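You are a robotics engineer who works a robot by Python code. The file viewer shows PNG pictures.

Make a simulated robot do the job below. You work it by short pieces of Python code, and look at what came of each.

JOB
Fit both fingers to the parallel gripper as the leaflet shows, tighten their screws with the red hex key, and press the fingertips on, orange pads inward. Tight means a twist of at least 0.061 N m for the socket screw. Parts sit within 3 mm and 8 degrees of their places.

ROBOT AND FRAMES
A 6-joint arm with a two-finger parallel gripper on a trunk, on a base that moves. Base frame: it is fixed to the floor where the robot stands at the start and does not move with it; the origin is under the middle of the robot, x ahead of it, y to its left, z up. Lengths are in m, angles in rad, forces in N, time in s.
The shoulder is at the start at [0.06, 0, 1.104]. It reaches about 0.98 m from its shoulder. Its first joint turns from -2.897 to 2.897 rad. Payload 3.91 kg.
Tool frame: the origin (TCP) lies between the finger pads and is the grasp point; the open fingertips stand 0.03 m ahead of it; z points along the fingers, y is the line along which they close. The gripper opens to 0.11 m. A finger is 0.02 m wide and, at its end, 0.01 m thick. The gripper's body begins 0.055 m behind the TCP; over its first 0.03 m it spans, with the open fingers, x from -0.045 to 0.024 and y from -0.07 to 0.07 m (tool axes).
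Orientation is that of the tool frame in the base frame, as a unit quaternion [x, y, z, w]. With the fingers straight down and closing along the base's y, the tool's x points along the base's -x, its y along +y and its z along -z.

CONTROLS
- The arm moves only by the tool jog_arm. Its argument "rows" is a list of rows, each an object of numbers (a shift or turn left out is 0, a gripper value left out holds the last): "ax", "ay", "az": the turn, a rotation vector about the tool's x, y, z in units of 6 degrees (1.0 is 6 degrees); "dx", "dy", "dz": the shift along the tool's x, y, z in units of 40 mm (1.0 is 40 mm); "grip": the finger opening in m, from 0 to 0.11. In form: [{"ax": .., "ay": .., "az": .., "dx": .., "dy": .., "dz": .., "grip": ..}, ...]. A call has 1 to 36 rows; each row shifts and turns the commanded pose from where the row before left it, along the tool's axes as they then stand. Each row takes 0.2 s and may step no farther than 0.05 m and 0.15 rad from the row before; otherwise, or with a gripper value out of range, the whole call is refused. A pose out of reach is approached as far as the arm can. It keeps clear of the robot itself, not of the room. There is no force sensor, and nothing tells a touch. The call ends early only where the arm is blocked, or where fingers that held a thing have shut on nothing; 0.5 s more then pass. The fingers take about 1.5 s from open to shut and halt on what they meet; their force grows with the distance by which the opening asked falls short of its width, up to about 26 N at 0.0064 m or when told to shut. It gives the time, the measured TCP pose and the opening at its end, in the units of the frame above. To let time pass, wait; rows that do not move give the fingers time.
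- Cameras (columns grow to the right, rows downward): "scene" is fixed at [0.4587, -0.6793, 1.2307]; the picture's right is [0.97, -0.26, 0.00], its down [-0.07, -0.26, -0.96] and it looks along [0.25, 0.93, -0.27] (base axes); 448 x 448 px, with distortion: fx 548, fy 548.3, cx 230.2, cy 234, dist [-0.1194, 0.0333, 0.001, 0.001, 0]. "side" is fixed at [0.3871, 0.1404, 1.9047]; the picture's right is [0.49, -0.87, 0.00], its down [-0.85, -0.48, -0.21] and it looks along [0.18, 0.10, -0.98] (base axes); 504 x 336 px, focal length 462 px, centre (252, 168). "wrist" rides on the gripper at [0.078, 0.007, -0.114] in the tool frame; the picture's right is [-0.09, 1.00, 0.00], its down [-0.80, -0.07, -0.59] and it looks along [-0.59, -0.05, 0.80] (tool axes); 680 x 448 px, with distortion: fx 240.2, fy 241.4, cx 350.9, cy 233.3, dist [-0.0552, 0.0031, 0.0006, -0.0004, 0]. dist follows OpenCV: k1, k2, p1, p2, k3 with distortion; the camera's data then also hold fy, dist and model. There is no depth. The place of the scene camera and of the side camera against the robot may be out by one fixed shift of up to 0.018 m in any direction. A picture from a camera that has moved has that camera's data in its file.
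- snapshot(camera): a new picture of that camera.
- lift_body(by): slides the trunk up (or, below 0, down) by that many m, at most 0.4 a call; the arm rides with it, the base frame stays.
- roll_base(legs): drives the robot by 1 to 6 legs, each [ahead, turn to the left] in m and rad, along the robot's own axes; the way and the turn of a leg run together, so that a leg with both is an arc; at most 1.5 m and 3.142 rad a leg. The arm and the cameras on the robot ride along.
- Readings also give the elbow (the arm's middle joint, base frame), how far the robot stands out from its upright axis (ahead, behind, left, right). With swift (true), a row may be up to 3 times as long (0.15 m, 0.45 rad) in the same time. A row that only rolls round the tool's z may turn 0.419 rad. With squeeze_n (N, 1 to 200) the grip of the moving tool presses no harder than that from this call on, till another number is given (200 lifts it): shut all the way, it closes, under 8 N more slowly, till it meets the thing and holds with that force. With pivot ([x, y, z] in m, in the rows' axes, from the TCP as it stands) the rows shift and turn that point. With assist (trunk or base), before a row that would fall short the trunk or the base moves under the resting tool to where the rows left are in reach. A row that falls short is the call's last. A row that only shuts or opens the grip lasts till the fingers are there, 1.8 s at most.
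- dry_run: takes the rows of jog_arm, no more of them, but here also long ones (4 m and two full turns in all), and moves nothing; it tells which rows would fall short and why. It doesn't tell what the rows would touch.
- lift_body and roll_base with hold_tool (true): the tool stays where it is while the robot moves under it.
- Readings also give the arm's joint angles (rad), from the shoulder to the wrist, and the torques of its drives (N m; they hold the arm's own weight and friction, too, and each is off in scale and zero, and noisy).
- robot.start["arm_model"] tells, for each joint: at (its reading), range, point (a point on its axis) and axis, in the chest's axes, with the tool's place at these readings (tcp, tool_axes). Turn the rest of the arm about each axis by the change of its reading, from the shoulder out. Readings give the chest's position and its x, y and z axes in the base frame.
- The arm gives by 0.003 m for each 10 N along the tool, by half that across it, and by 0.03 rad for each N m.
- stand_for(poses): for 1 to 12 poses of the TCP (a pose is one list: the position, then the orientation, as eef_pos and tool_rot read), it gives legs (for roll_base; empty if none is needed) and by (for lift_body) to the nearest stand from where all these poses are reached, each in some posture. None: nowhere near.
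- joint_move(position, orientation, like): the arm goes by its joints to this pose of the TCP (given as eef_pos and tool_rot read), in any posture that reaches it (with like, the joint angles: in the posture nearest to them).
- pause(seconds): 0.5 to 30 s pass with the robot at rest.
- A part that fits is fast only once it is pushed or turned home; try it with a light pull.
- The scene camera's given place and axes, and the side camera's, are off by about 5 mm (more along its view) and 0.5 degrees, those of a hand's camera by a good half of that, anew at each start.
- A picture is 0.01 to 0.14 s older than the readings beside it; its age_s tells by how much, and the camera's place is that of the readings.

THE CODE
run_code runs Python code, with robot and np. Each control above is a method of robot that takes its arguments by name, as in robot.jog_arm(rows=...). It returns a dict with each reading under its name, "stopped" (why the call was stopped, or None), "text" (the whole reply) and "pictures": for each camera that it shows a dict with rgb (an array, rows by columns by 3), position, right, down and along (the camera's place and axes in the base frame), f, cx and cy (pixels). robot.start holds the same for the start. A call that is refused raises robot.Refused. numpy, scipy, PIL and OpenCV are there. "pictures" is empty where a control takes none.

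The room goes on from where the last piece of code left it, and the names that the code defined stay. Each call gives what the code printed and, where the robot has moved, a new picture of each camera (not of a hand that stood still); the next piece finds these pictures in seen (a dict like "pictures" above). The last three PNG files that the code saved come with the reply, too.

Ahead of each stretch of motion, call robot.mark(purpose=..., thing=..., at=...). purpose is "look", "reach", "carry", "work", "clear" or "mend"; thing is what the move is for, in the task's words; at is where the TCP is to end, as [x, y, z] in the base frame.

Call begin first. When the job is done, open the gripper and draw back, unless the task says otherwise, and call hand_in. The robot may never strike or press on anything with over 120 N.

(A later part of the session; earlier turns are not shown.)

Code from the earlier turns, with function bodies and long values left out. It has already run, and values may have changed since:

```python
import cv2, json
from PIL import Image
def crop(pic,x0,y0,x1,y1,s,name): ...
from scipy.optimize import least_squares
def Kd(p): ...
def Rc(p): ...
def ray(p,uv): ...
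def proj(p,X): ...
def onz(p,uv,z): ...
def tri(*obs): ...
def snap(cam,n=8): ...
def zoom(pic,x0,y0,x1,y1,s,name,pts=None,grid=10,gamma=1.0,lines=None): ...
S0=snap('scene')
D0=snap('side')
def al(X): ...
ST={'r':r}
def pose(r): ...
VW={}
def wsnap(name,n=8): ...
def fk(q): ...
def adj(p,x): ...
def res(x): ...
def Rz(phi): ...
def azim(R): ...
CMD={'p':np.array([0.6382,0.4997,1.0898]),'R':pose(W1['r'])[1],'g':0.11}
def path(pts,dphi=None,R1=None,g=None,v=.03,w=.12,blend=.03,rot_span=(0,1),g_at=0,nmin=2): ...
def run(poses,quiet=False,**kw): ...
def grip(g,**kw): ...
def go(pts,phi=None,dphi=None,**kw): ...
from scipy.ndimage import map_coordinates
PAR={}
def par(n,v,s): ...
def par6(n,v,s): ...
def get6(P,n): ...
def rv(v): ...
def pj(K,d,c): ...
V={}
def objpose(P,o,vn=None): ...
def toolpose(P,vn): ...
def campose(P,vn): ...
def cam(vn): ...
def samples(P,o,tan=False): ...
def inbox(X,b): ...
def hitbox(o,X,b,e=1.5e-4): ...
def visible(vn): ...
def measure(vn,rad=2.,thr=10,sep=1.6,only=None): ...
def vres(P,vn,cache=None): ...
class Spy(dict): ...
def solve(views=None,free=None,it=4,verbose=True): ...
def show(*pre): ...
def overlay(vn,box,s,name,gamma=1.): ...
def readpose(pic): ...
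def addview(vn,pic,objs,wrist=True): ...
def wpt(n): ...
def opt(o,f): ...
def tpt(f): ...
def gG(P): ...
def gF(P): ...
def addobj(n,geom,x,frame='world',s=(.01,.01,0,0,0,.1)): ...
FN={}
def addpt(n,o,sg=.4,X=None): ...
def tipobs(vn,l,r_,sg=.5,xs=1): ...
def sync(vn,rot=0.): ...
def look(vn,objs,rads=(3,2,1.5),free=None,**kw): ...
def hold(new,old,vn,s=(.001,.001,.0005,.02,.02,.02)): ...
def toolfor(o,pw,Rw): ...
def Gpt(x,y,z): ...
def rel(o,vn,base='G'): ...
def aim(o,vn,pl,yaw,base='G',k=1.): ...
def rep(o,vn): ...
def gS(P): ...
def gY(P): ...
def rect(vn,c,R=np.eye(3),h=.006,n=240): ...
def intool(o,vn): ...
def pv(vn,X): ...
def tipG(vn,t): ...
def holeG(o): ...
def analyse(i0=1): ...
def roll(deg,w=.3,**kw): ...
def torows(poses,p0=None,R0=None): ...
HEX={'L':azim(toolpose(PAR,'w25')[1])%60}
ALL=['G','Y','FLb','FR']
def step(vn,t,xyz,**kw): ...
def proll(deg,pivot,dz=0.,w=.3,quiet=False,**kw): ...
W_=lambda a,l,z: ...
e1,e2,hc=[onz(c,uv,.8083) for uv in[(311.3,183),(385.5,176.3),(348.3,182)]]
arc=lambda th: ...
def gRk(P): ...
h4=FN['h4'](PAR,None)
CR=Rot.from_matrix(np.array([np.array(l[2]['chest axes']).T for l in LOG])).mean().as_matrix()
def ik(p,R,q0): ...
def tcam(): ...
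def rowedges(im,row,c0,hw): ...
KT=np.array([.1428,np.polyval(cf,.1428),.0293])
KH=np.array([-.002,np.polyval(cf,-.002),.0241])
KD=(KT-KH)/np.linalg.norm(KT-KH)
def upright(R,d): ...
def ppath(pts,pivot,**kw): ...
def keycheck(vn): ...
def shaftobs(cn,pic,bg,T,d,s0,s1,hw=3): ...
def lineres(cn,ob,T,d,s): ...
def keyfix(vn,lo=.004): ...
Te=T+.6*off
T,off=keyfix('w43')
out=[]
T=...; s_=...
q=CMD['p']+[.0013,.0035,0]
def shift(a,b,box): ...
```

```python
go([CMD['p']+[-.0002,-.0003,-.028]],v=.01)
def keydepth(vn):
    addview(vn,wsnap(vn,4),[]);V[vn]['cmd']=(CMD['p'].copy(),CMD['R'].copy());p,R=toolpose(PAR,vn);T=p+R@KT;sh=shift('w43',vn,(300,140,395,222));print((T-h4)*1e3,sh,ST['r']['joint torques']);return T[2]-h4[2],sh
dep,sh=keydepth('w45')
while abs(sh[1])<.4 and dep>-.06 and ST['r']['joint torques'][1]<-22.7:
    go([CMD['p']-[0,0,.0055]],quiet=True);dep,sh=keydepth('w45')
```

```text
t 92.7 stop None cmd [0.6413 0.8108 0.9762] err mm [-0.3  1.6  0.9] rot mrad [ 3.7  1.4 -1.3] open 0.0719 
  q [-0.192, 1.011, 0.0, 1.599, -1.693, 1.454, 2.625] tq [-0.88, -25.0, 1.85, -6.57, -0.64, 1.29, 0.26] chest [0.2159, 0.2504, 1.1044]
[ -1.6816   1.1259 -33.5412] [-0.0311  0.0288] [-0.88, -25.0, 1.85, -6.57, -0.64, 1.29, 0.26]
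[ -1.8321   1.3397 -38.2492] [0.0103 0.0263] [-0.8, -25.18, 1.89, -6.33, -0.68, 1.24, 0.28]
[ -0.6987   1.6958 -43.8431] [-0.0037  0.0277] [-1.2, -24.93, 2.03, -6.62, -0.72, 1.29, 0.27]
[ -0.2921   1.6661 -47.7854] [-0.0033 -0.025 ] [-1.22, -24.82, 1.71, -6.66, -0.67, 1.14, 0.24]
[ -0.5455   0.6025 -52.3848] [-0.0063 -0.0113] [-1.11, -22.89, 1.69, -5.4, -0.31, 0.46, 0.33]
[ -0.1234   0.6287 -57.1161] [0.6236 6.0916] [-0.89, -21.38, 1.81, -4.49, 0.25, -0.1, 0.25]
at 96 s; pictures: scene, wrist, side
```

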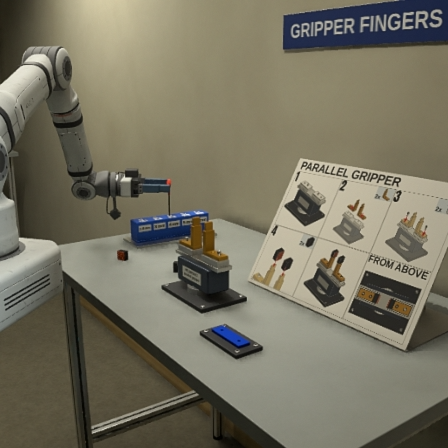

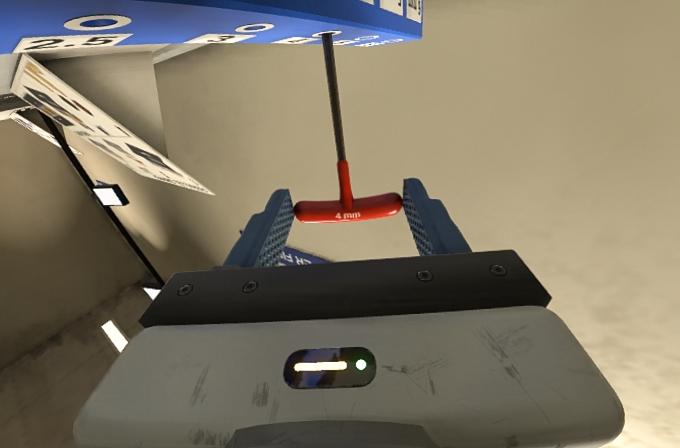

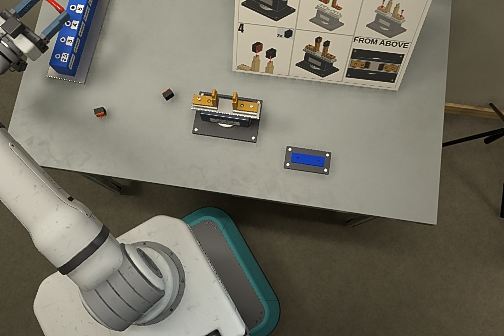

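```python
robot.mark(purpose="clear",thing="red hex key",at=(CMD['p']+[0,0,.002]).tolist())
run([(CMD['p']+[0,0,.002],CMD['R'],None),(CMD['p']+[0,0,.002],CMD['R'],.098)],quiet=True)
HC=h4+[0,0,.0928]
robot.mark(purpose="reach",thing="red hex key",at=(HC+[0,0,.003]).tolist())
PS=ppath([HC+[0,0,.006]],KH,R1=Rz(260),dphi=90,w=.135)
print(len(PS),robot.dry_run(rows=torows(PS))['text'])
run(PS)
addview('w46',wsnap('w46'),[]);V['w46']['cmd']=(CMD['p'].copy(),CMD['R'].copy())
zoom(VW['w46'],270,110,430,260,6,'a.png',pts=pv('w46',[FN[n](PAR,None) for n in('h25','h3','h4','h5')]+[HC]))
zoom(snap('scene'),145,155,195,225,14,'b.png',pts=pv('S',[HC,h4]))
```

```text
19 would fall short: row 12, 13 (row 12: the arm can't take that pose from this posture; short by 0.003 m and 0.105 rad; another posture of the arm reaches the last pose; with assist the robot looks for a place from which the rows are in reach)
t 99.8 stop None cmd [0.6657 0.8057 0.9895] err mm [-10.6  -7.5 -11.9] rot mrad [ 574.2 -310.5 -635.7] open 0.0977 
  q [0.126, 0.614, 0.0, 1.855, -1.229, 0.106, 1.368] tq [-1.1, -20.52, 1.88, -7.51, -0.1, 0.11, 0.27] chest [0.2158, 0.2505, 1.1045]
at 100 s; pictures: scene, wrist, side, a.png, b.png
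```

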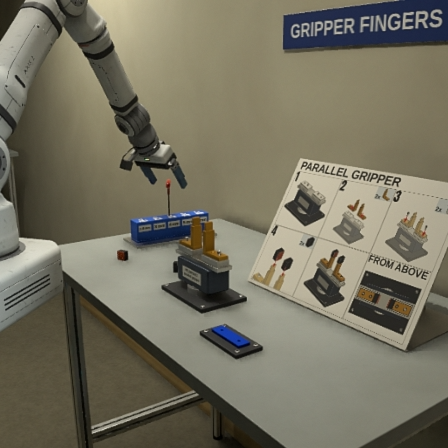

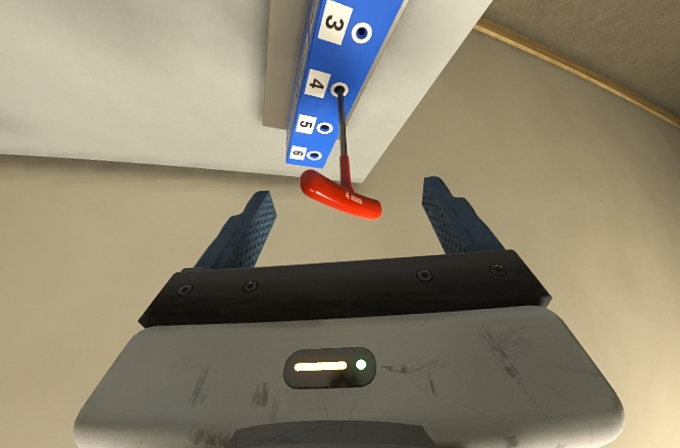

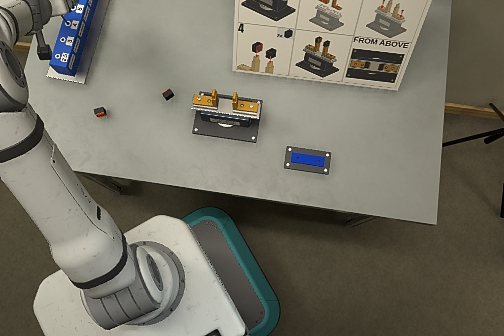

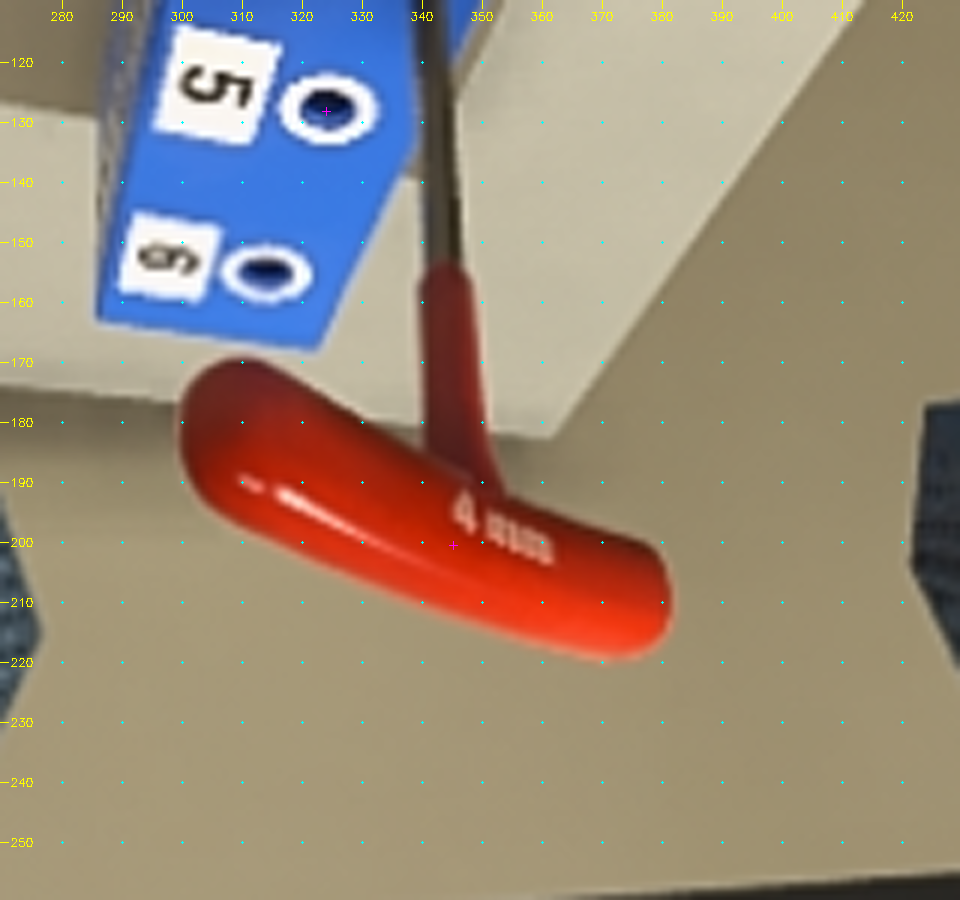

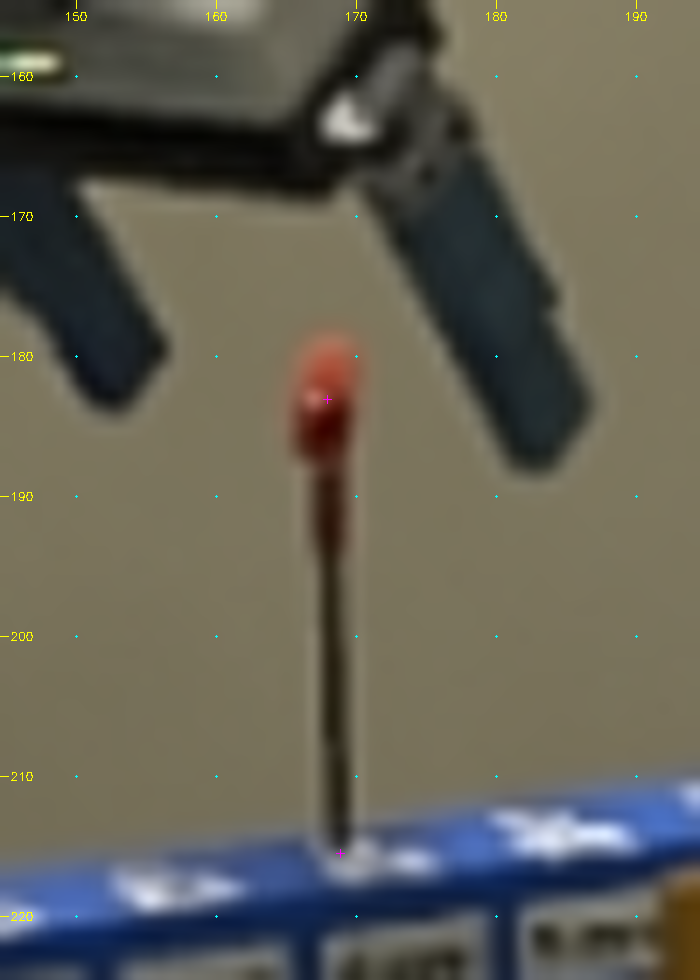

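```python
print(ST['r']['text'])
CMD['p'],CMD['R']=toolpose(PAR,'w46')
q0=np.array(ST['r']['joint angles']);pg=HC+[0,0,.028];q1,e=ik(pg,Rz(260),[.16,.7,0,1.3,0,.9,-.5]);print(q1,e)
hp0=CMD['p']+CMD['R']@KH;hp1=pg+Rz(260)@KH
n=14;k=np.arange(n)+.5;vel=np.minimum(1,np.minimum(k,n-k)/2.);u=np.cumsum(vel)/vel.sum()
PS=[]
for t in u:
    qq=q0+(q1-q0)*t;R=CR@fk(qq)[1];PS.append((hp0+(hp1-hp0)*t-R@KH,R,None))
print([round(np.linalg.norm([r.get(a,0) for a in('ax','ay','az')])*.1047,3) for r in torows(PS)])
print(robot.dry_run(rows=torows(PS))['text'])
```

```text
time: 99.8
eef_pos: [0.6551, 0.7982, 0.9776]
tool_rot: [-0.342, 0.885, 0.116, 0.293]
opening: 0.0977
joint angles: [0.126, 0.614, 0.0, 1.855, -1.229, 0.106, 1.368]
joint torques: [-1.1, -20.52, 1.88, -7.51, -0.1, 0.11, 0.27]
elbow: [0.4068, 0.5054, 1.4108]
out of reach, approached as far as the arm can: row 12 (row 12: the arm can't take that pose from this posture; short by 0.003 m and 0.105 rad)
joints allow a turn about the tool's z of: [1.745, -4.363]
trunk travel left (down, up): [-0.529, 0.081]
robot x, y, heading: [0.2198, 0.2493, 1.043]
stands out: [0.737, 0.26, 0.263, 0.263]
chest position: [0.2158, 0.2505, 1.1045]
chest axes: [[0.5067, 0.8621, -0.0003], [-0.8621, 0.5067, -0.0002], [0.0, 0.0003, 1.0]]
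[ 0.1616  0.8246  0.      1.2805  0.      1.0364 -0.5183] 7.535285285662603e-09
[np.float64(0.022), np.float64(0.063), np.float64(0.081), np.float64(0.08), np.float64(0.08), np.float64(0.082), np.float64(0.087), np.float64(0.093), np.float64(0.1), np.float64(0.108), np.float64(0.118), np.float64(0.128), np.float64(0.102), np.float64(0.035)]
every row is in reach
at 100 s; pictures: scene, wrist, side
```

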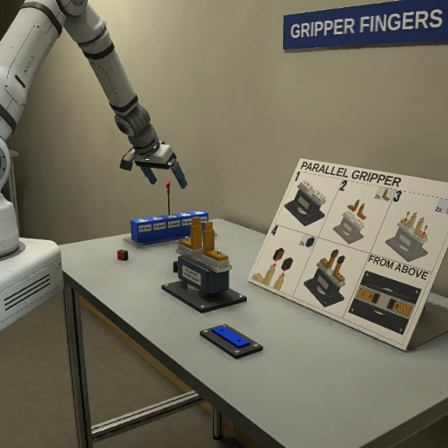

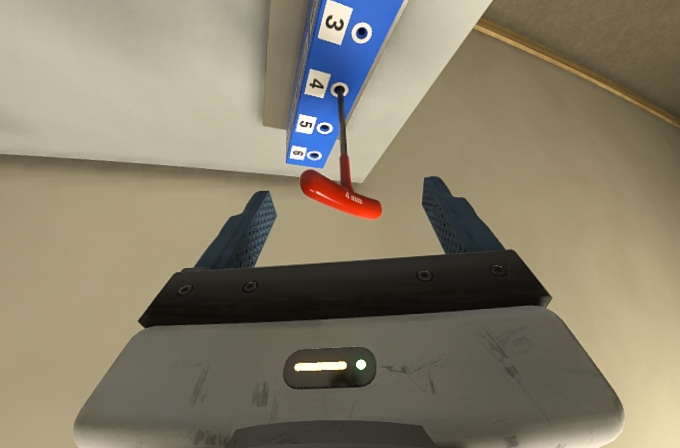

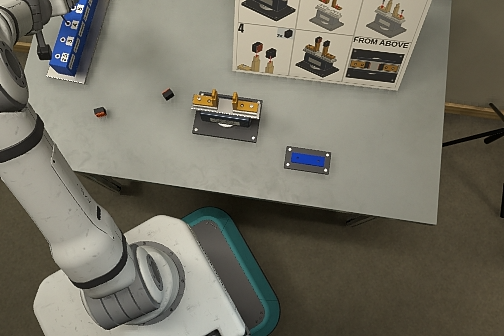

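```python
_run=run
def run(poses,**kw):
    if len(poses)>6:
        t=robot.dry_run(rows=torows(poses[:36]))['text']
        if 'every row' not in t: raise RuntimeError(t)
    r=_run(poses,**kw)
    if 'out of reach' in r['text']: print(r['text'])
    return r
run(PS)
addview('w47',wsnap('w47'),[]);V['w47']['cmd']=(CMD['p'].copy(),CMD['R'].copy())
zoom(VW['w47'],270,95,440,260,6,'a.png',pts=pv('w47',[FN[n](PAR,None) for n in('h25','h3','h4','h5')]+[HC]))
zoom(VW['w46'],300,15,380,110,9,'b.png')
```

```text
t 103.0 stop None cmd [0.666  0.8077 0.9874] err mm [ 0.2  0.7 -0. ] rot mrad [-1.5 -1.3  3.2] open 0.0977 
  q [0.161, 0.826, 0.0, 1.279, 0.0, 1.04, -0.52] tq [-1.22, -24.82, 1.97, -8.9, -0.07, 0.17, 0.3] chest [0.2158, 0.2503, 1.1045]
at 103 s; pictures: scene, wrist, side, a.png, b.png
```

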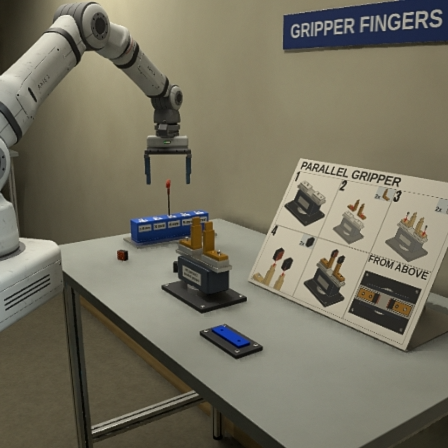

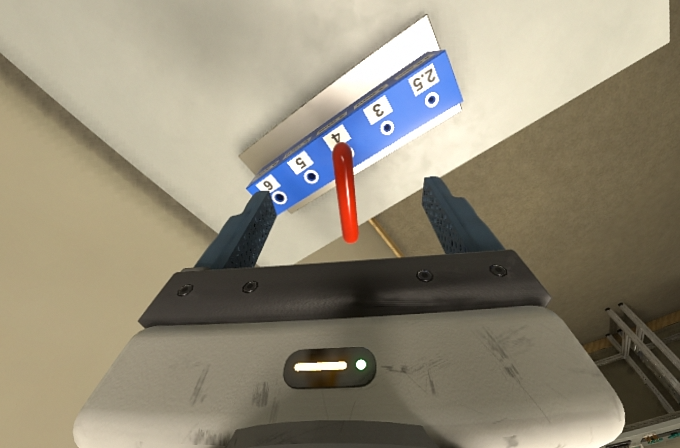

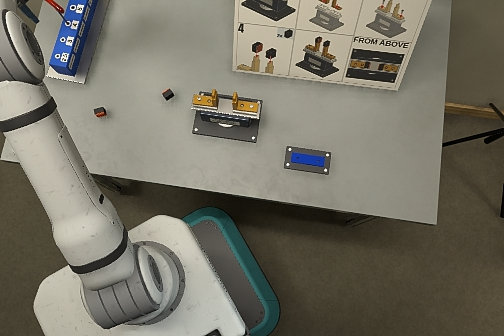

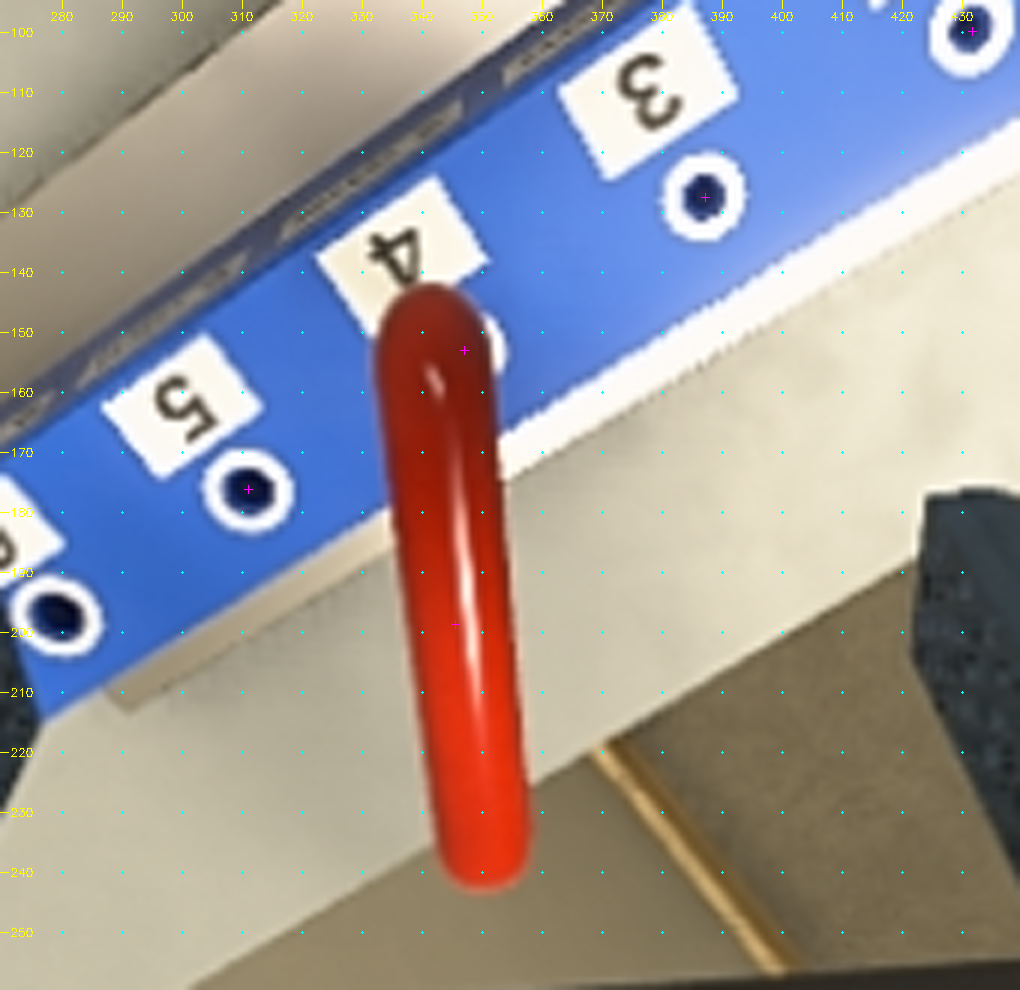

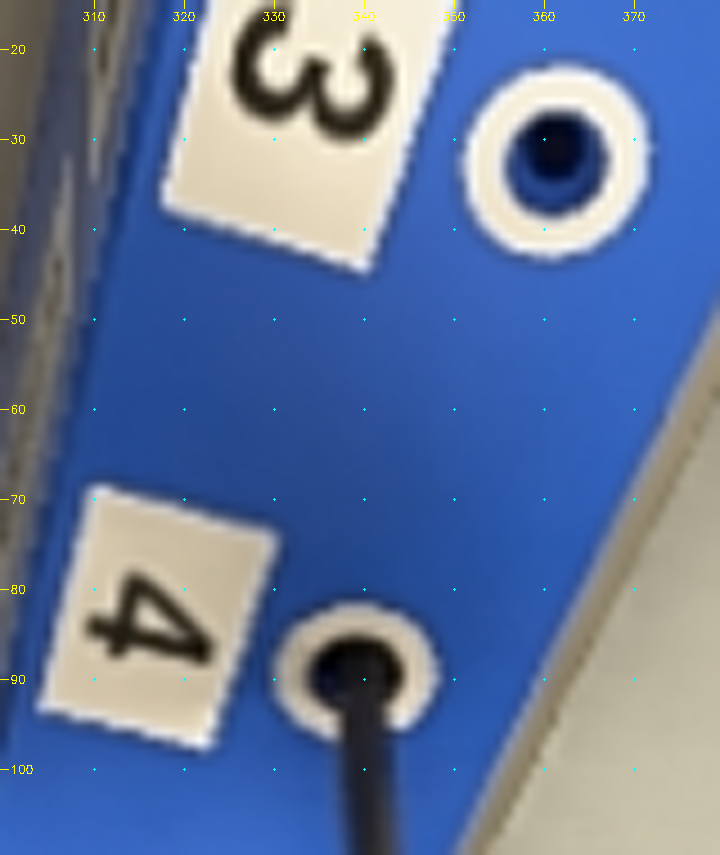

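```python
addpt('h3',dict(w46=(361.3,32.6),w47=(387.0,127.4)),.2);addpt('h4',dict(w46=(339.1,89.5)),.2);addpt('h5',dict(w46=(324.4,127.8),w47=(310.9,176.4)),.2);addpt('h25',dict(w47=(431.5,99.5)),.3)
addpt('h6',dict(w46=(314,155.2),w47=(279.1,197.2)),.2)
solve(free=['h2','h3','h4','h5','h6','w46.','w47.'],it=3,verbose=False);show('h4','h3','h5','w46.','w47.');h4=FN['h4'](PAR,None)
def redcontour(vn,box):
    x0,y0,x1,y1=box;im=cv2.resize(VW[vn]['rgbf'][y0:y1,x0:x1],None,fx=4,fy=4,interpolation=cv2.INTER_CUBIC)
    f=(im[...,0]-im[...,1])/(im[...,0]+im[...,1]+10);c=max(cv2.findContours((f>.3).astype(np.uint8),cv2.RETR_EXTERNAL,cv2.CHAIN_APPROX_NONE)[0],key=len)[::5,0]
    return (c+.5)/4-.5+[x0,y0]
def rays(c,uv):
    K,d=Kd(c);n=cv2.undistortPointsIter(np.array(uv,float).reshape(-1,1,2),K,d,None,None,(3,100,1e-10)).reshape(-1,2);v=np.c_[n,np.ones(len(n))]@Rc(c).T;return c['position'],v/np.linalg.norm(v,axis=1)[:,None]
def keyres(o,v,p,R,sh):
    a,sag,r0,r1,rs=sh;t=np.linspace(-1,1,81);X=np.c_[a*t,0*t,-sag*t*t];rr=r0+(r1-r0)*t*t
    z=np.linspace(0,-.031,60);X=np.vstack([X,np.c_[0*z,0*z,z]]);rr=np.r_[rr,np.full(60,rs)]
    D=X@R.T+p-o;d=np.sqrt(np.maximum((D*D).sum(1)[None]-(v@D.T)**2,1e-14));return (d-rr).min(1)*1e3
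RY={vn:rays(cam(vn),redcontour(vn,(280,110,420,255))) for vn in('w37','w38','w46','w47')}
tip0=FN['keytip'](PAR,None)
def kR(p,tip,az):
    z=(p-tip)/np.linalg.norm(p-tip);x=np.array([np.cos(az),np.sin(az),0]);x-=z*(x@z);x/=np.linalg.norm(x);return np.c_[x,np.cross(z,x),z]
def f(x):
    sh=x[:5];o=[]
    for vn in('w37','w38'): o.append(keyres(*RY[vn],x[5:8],kR(x[5:8],tip0,x[8]),sh))
    for vn in('w46','w47'): o.append(keyres(*RY[vn],x[9:12],kR(x[9:12],h4-[0,0,.026],x[12]),sh))
    o.append([(x[7]-PAR['zt']-x[2])*3e3]);return np.concatenate(o)
s_=least_squares(f,np.r_[.0284,.002,.0072,.0072,.0032,hc,np.radians(25.4),HC,np.radians(80)],loss='soft_l1',f_scale=.2,x_scale=.001);x=s_.x
KSH=x[:5];print(KSH*1e3,x[5:8],np.linalg.norm(x[5:8]-tip0),(x[9:12]-h4)*1e3,np.degrees(x[12]),np.median(np.abs(s_.fun)))
KLIE=dict(h=x[5:8].copy(),az=np.degrees(x[8])+90);HC=x[9:12].copy();HAZ=np.degrees(x[12])
```

```text
h4.x=666.06(0.12) h4.y=807.99(0.39) h4.z=866.46(0.23)
h3.x=624.22(0.11) h3.y=794.57(0.34) h3.z=866.50(0.22)
h5.x=708.01(0.31) h5.y=821.46(0.44) h5.z=866.36(0.43)
w46.x=0.20(0.27) w46.y=-0.06(0.31) w46.z=0.12(0.37) w46.a=-0.02(0.98) w46.b=-0.10(0.98) w46.c=-0.10(0.94)
w47.x=-0.06(0.19) w47.y=0.06(0.31) w47.z=-0.12(0.44) w47.a=0.04(0.98) w47.b=0.01(0.97) w47.c=0.09(0.94)
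[28.5978  2.2963  6.8085  6.8244  3.1913] [0.8832 0.5379 0.8082] 0.14504777943387454 [-0.1613  0.6275 93.5049] 79.42025751823967 0.2760517600190653
at 103 s; pictures: none, as the robot has not moved
```

```python
sync('w47')
go([np.r_[h4[:2],HC[2]+.002]],phi=HAZ+180,g=.03,v=.007)
def blob(vn,X,r=.0062):
    """centre of a white ring near the projection of X"""
    c=X.copy()
    for _ in range(3):
        im=rect(vn,c,h=.0085,n=120)[...,0];g=np.linspace(-.0085,.0085,120);xx,yy=np.meshgrid(g,-g)
        m=(im<150)&(np.hypot(xx,yy)<r*.88);c=c+[xx[m].mean(),yy[m].mean(),0]
    return pv(vn,c)[0]
def racklook(vn,ns=('h25','h3','h5')):
    addview(vn,wsnap(vn),[]);V[vn]['cmd']=(CMD['p'].copy(),CMD['R'].copy())
    for n in ns:
        X=FN[n](PAR,None);u=blob(vn,X);print(n,u-pv(vn,X)[0]);addpt(n,{vn:u},.25)
    solve([vn],free=[vn+'.'],verbose=False)
racklook('w48')
p,R=toolpose(PAR,'w48');print('tip',R.T@(h4-[0,0,.0515]-p),'handle',R.T@(HC-p))
zoom(VW['w48'],270,95,460,270,5,'a.png',pts=pv('w48',[FN[n](PAR,None) for n in('h25','h3','h4','h5')]+[HC,h4-[0,0,.0515]]))
```

```text
sync mm [-0.72  0.2  -0.9 ] mrad [-2.6  0.6  2.8]
t 104.7 stop None cmd [0.6661 0.808  0.962 ] err mm [-0.5 -0.6  2. ] rot mrad [-4.1  1.8  2.1] open 0.0759 
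  q [0.164, 0.855, 0.0, 1.292, -0.002, 0.998, -0.51] tq [-0.69, -25.63, 2.06, -8.2, -0.04, 0.09, 0.29] chest [0.2159, 0.2504, 1.1045]
h25 [ 1.1623 -0.7711]
h3 [ 0.7127 -0.3066]
h5 [0.1527 0.092 ]
tip [-0.0015  0.001   0.1479] handle [-0.0014  0.0014  0.0029]
at 106 s; pictures: scene, wrist, side, a.png
```

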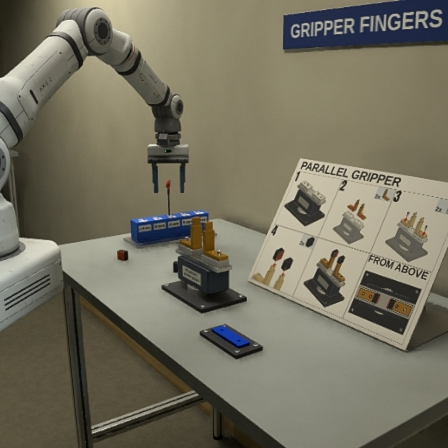

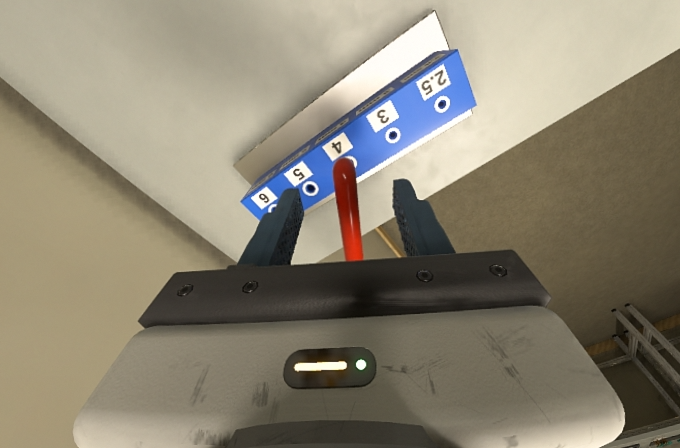

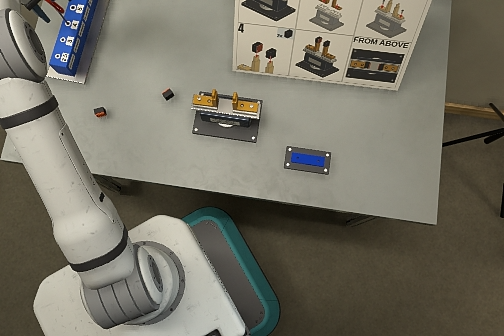

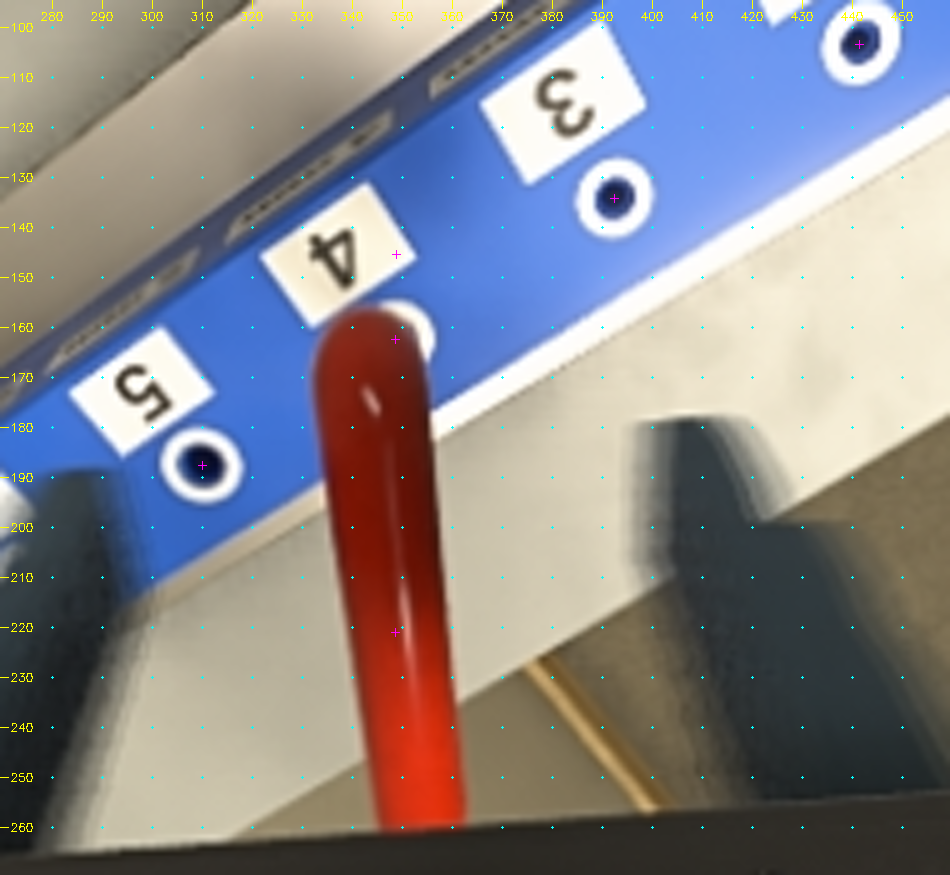

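```python
q=CMD['p']+CMD['R']@[-.0014,.0012,.001]
run([(q,CMD['R'],.022),(q,CMD['R'],.022),(q,CMD['R'],.022)],squeeze_n=20)
racklook('w49');p,R=toolpose(PAR,'w49');e=R.T@(h4-[0,0,.0515]-p);print('tip',e,'handle',R.T@(HC-p))
if np.abs(e[:2]).max()<.001:
    grip(0.)
    racklook('w50');p,R=toolpose(PAR,'w50');KT2=R.T@(h4-[0,0,.0515]-p);KH2=R.T@(HC-p);print('tip',KT2,'handle',KH2)
```

```text
t 108.1 stop None cmd [0.6651 0.8096 0.961 ] err mm [ 2.2 -1.1  0.2] rot mrad [-4.1  1.8  2.1] open 0.0218 
  q [0.161, 0.86, 0.0, 1.285, -0.002, 1.002, -0.506] tq [-0.84, -25.01, 1.86, -8.65, 0.04, 0.12, 0.22] chest [0.2159, 0.2504, 1.1045]
h25 [-0.0791 -0.9023]
h3 [-0.4839 -0.4323]
h5 [0.1319 0.3455]
tip [-0.0002  0.      0.1474] handle [0.     0.0005 0.0024]
t 109.4 stop None cmd [0.6651 0.8096 0.961 ] err mm [ 2.5 -1.3 -0.3] rot mrad [-8.2  3.6  3.3] open 0.0116 
  q [0.161, 0.86, 0.0, 1.285, -0.002, 1.004, -0.506] tq [-1.06, -25.37, 2.01, -8.94, -0.05, 0.25, 0.29] chest [0.216, 0.2504, 1.1044]
h25 [ 0.215  -1.2578]
h3 [-0.112  -0.8453]
h5 [-0.4949 -0.4727]
tip [-0.0003 -0.      0.1467] handle [0.0002 0.0006 0.0017]
at 109 s; pictures: scene, wrist, side
```

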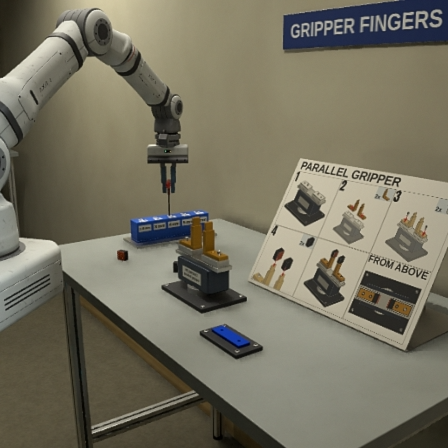

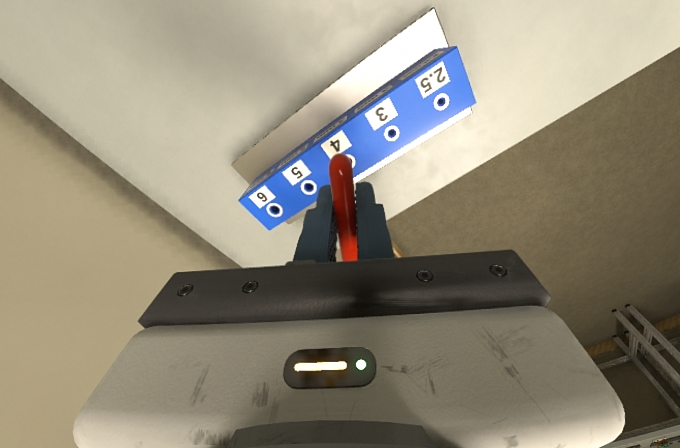

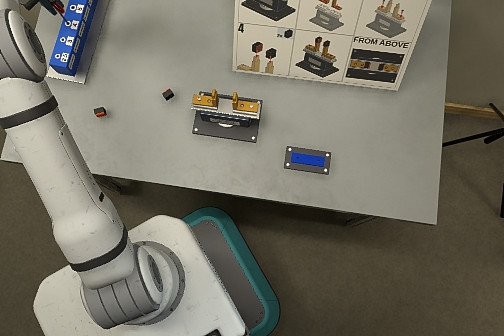

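```python
RACKGRIP=dict(cmd=CMD['p'].copy(),R=CMD['R'].copy(),act=toolpose(PAR,'w49'))
sync('w49');gR=objpose(PAR,'G')[1]
sL=Gpt(0,.0600,.1112)
robot.mark(purpose="carry",thing="red hex key",at=(sL+[0,0,.144]).tolist())
p0=CMD['p'].copy();pre=[(p0+[0,0,d],CMD['R'],None) for d in(.003,.011,.024,.040,.056)]
CMD['p']=pre[-1][0];main=path([np.r_[p0[:2],1.10],np.r_[sL[:2],1.10],sL+[0,0,.147+.010]],R1=Rz(300+HEX['L']),dphi=300+HEX['L']-azim(CMD['R']),blend=.05,rot_span=(.1,.9),w=.145,v=.035);CMD['p']=p0
run(pre+main)
look('w51',ALL,rads=(3,2,1.5));p,R=toolpose(PAR,'w51');print(tipG('w51',KT2)*1e3)
zoom(VW['w51'],325,120,375,170,18,'a.png',gamma=.8,pts=pv('w51',[p+R@KT2,sL]))
VW['w51s']=snap('scene');zoom(VW['w51s'],165,170,215,250,12,'b.png',pts=pv('S',[p+R@KT2,sL]))
```

```text
sync mm [ 1.27 -1.04  1.37] mrad [-5.   2.4  0.5]
t 114.0 stop None cmd [0.6461 0.4156 1.0694] err mm [ 0.3  0.9 -0.6] rot mrad [-3.   4.8  1.3] open 0.0116 
  q [0.761, 0.192, 0.0, 2.098, -0.005, 0.859, -2.403] tq [-1.36, -13.44, 1.93, -8.03, -0.05, 0.14, 0.29] chest [0.216, 0.2502, 1.1045]
w51:373/0.21
[ -1.3734  59.5038 121.1316]
at 114 s; pictures: scene, wrist, side, a.png, b.png
```

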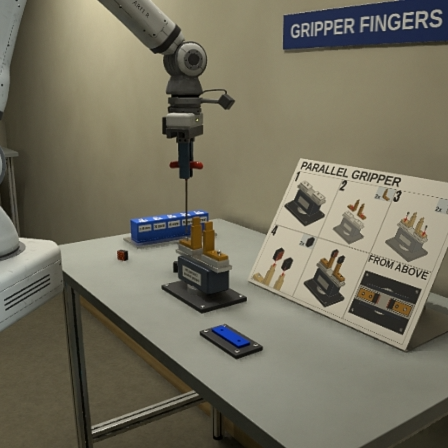

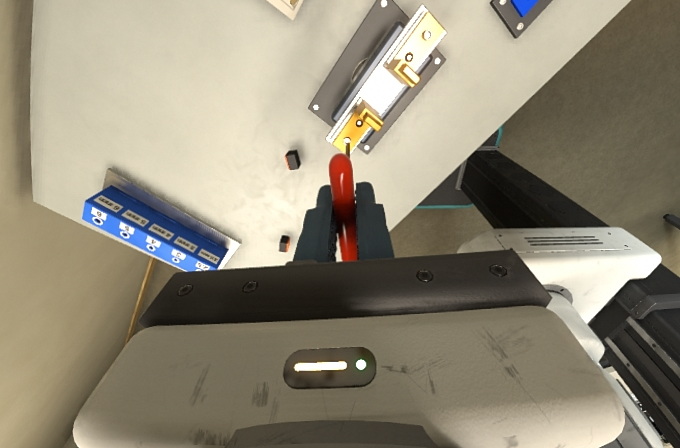

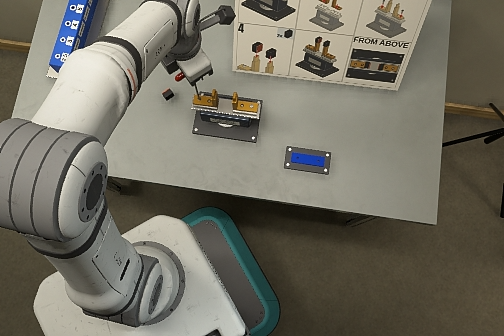

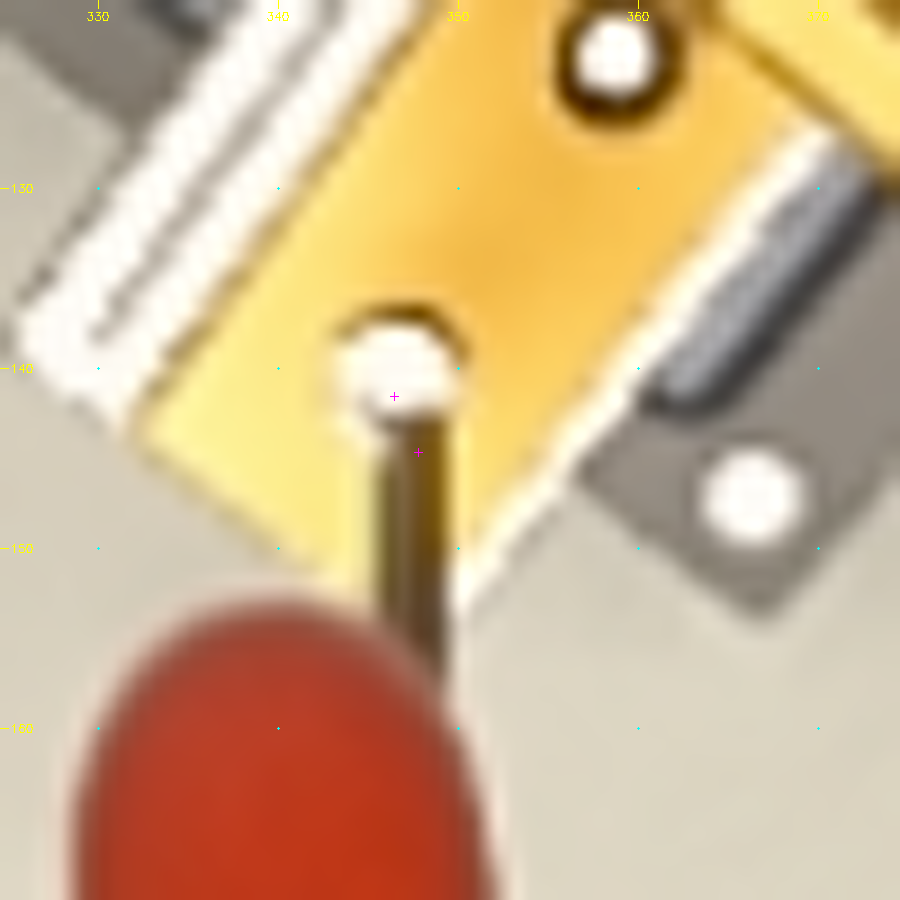

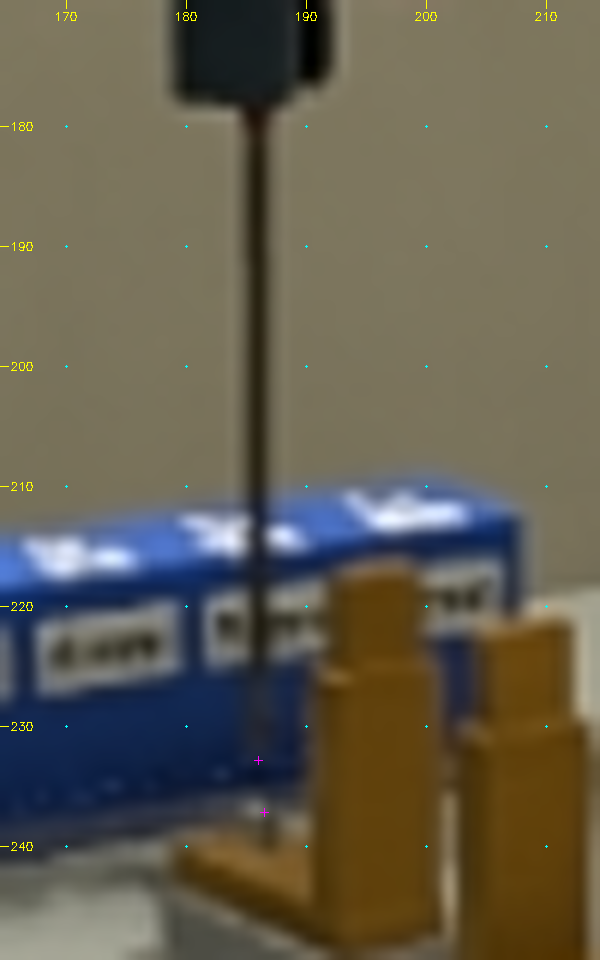

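```python
KT2=np.array([-.0002,-.0003,.1467]);NV=[52]
def lk(rads=(2.5,1.5,1.5),quiet=False):
    vn='w%d'%NV[0];NV[0]+=1
    addview(vn,wsnap(vn,4),ALL);V[vn]['cmd']=(CMD['p'].copy(),CMD['R'].copy())
    for rad in rads: measure(vn,rad=rad);solve([vn],free=[vn+'.'],it=3,verbose=False)
    t=tipG(vn,KT2);R=toolpose(PAR,vn)[1];r=ST['r']
    if not quiet: print(vn,'t',r['time'],'tip',(t*1e3).round(2),'az',round(azim(R),1),'tilt',(R[:2,2]*1e3).round(1),'open',r['opening'],'tq',r['joint torques'])
    ST['v']=vn;ST['t']=t;return t
cL=np.array([0,.0600]);cR=np.array([-.0001,-.06005])
step('w51',KT2,[*cL,.1132],v=.005,quiet=True);t=lk()
if np.linalg.norm(t[:2]-cL)>.0006:
    step(ST['v'],KT2,[*cL,.1124],quiet=True);t=lk()
def tipzoom(name,c):
    vn=ST['v'];p,R=toolpose(PAR,vn);zoom(VW[vn],330,128,365,160,20,name,gamma=1.,pts=pv(vn,[p+R@KT2,Gpt(*c)]))
tipzoom('a.png',[*cL,.1114])
```

```text
w52 t 114.9 tip [ -0.49  59.83 114.66] az 333.8 tilt [-6.  -5.6] open 0.0116 tq [-0.86, -13.03, 2.0, -8.33, 0.02, 0.05, 0.26]
at 115 s; pictures: scene, wrist, side, a.png
```

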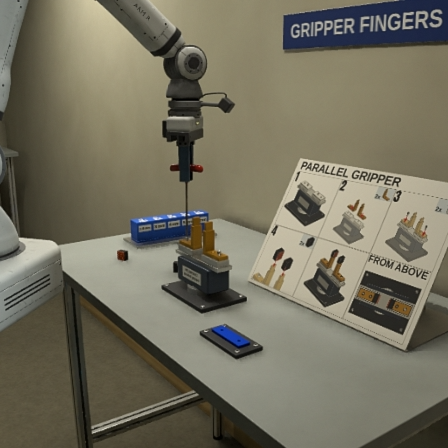

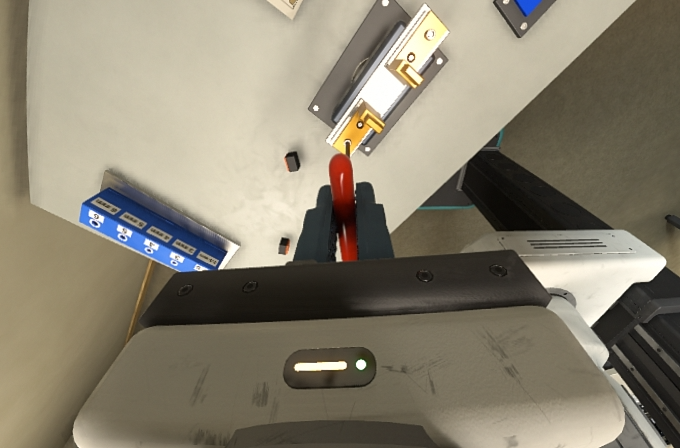

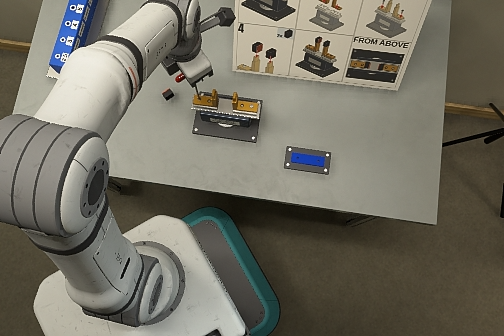

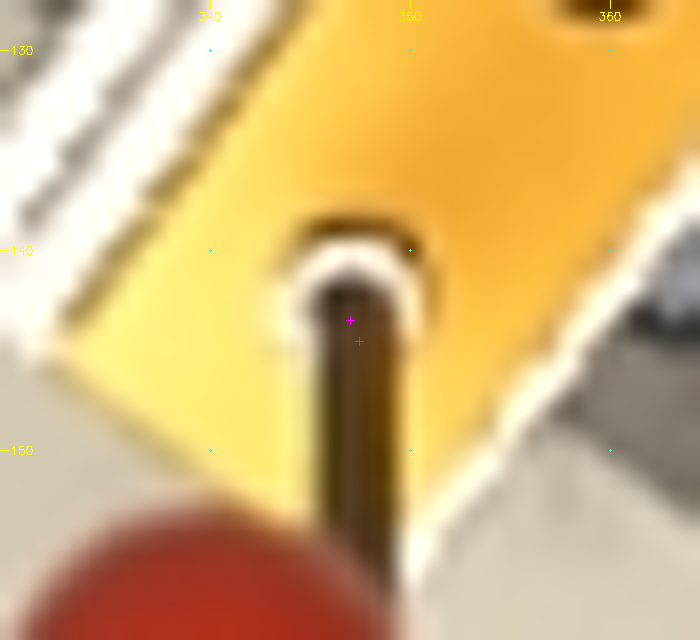

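```python
robot.mark(purpose="work",thing="screw",at=(sL+[0,0,.144]).tolist())
q=CMD['p']+gR@(np.array([*cL,.1090])-ST['t'])
run([(q+[0,0,d],CMD['R'],None) for d in(.004,.0025,.001,0)],quiet=True);lk();tipzoom('a.png',[*cL,.1114])
```

```text
w53 t 115.9 tip [  0.1   60.22 109.54] az 333.8 tilt [-7.  -7.1] open 0.0116 tq [-0.18, -12.66, 1.91, -7.75, 0.17, 0.02, 0.2]
at 116 s; pictures: scene, wrist, side, a.png
```

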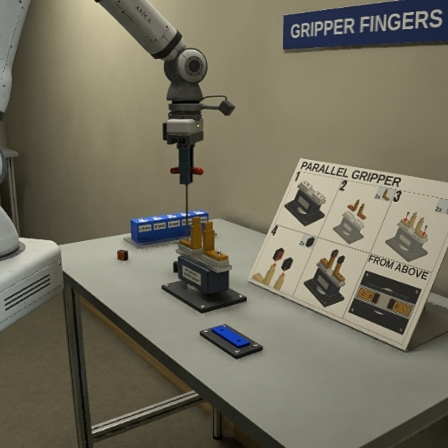

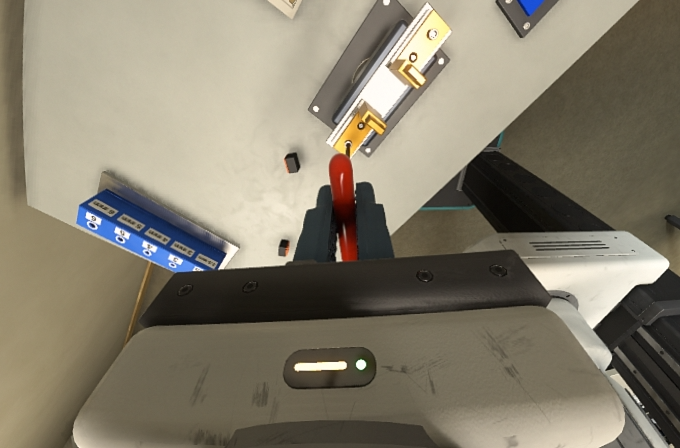

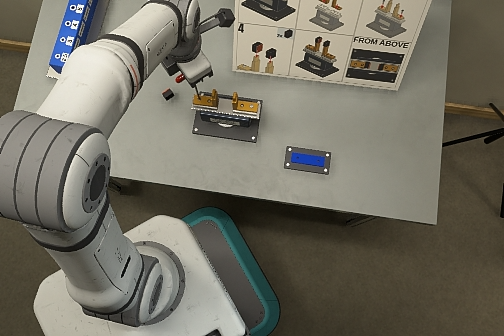

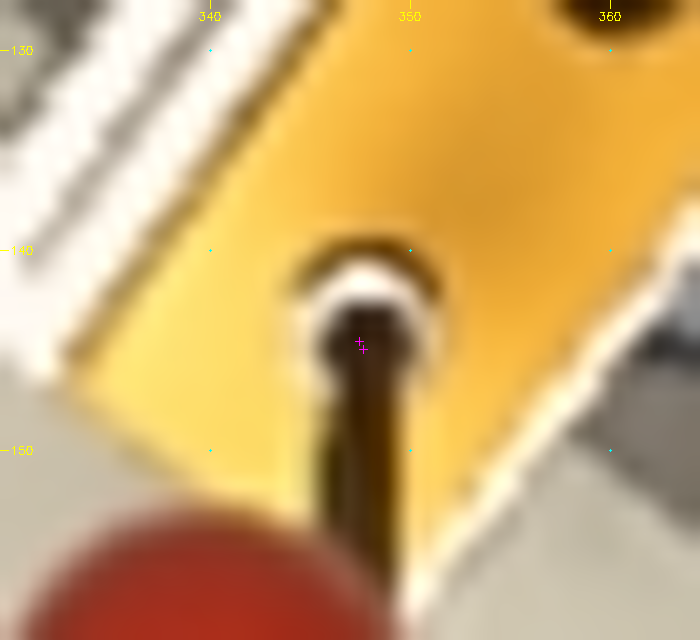

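```python
go([CMD['p']-[0,0,.0018]],quiet=True);lk();tipzoom('a.png',[*cL,.1114])
```

```text
w54 t 116.5 tip [  0.09  60.29 108.99] az 333.8 tilt [-6.5 -6. ] open 0.0116 tq [-0.53, -10.32, 1.79, -6.31, 0.09, -0.09, 0.19]
at 117 s; pictures: scene, wrist, side, a.png
```

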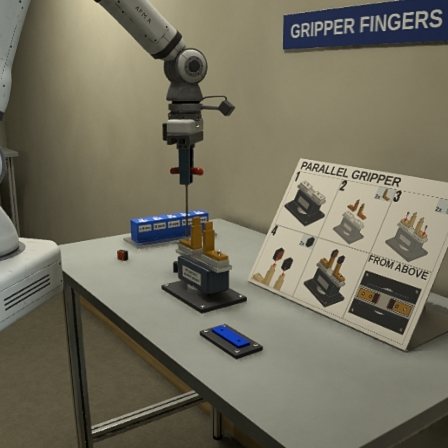

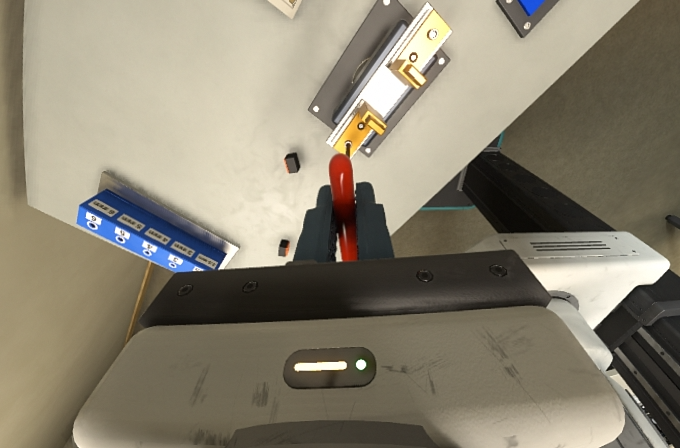

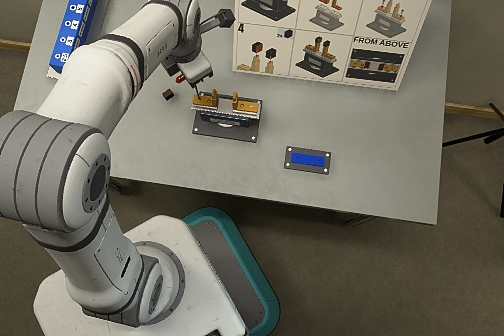

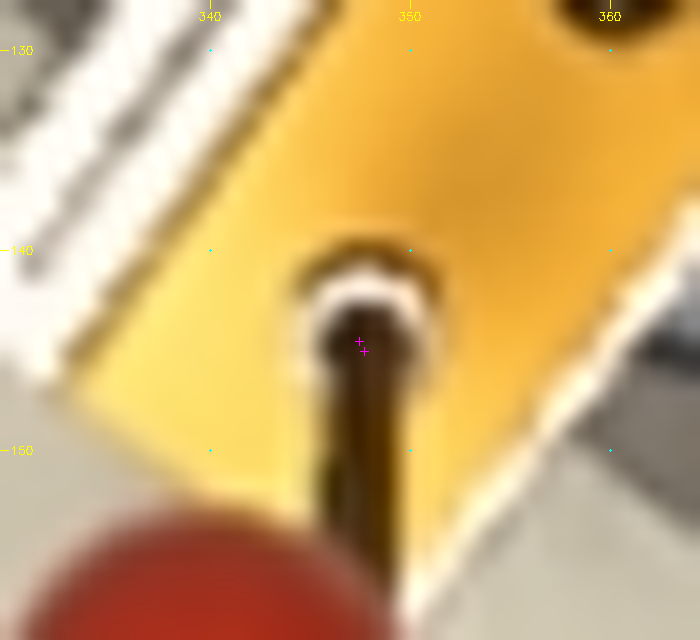

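```python
TURN={'L':316.,'R':320.}
PV=[KT2[0],KT2[1],0]
def turn(side,deg,dz=0.,**kw):
    r=proll(deg,PV,dz=dz,w=.36,quiet=True,**kw);TURN[side]+=deg
    if 'out of reach' in r['text']: print(r['text'])
    print(side,TURN[side],'q7',r['joint angles'][6],end=' ');lk();return r
r=turn('L',120)
if r['opening']<.0122: r=turn('L',180,dz=.0004)
tipzoom('a.png',[*cL,.1107])
```

```text
L 436.0 q7 -0.305 w55 t 118.5 tip [  0.64  60.48 109.22] az 214.0 tilt [-6.  -7.8] open 0.0116 tq [-1.15, -11.21, 2.04, -6.54, 0.07, -0.21, 0.28]
L 616.0 q7 2.84 w56 t 121.2 tip [  0.6   59.99 108.4 ] az 33.5 tilt [-4.7 -5.6] open 0.0116 tq [-0.81, -12.12, 1.92, -6.63, 0.23, -0.06, 0.21]
at 121 s; pictures: scene, wrist, side, a.png
```

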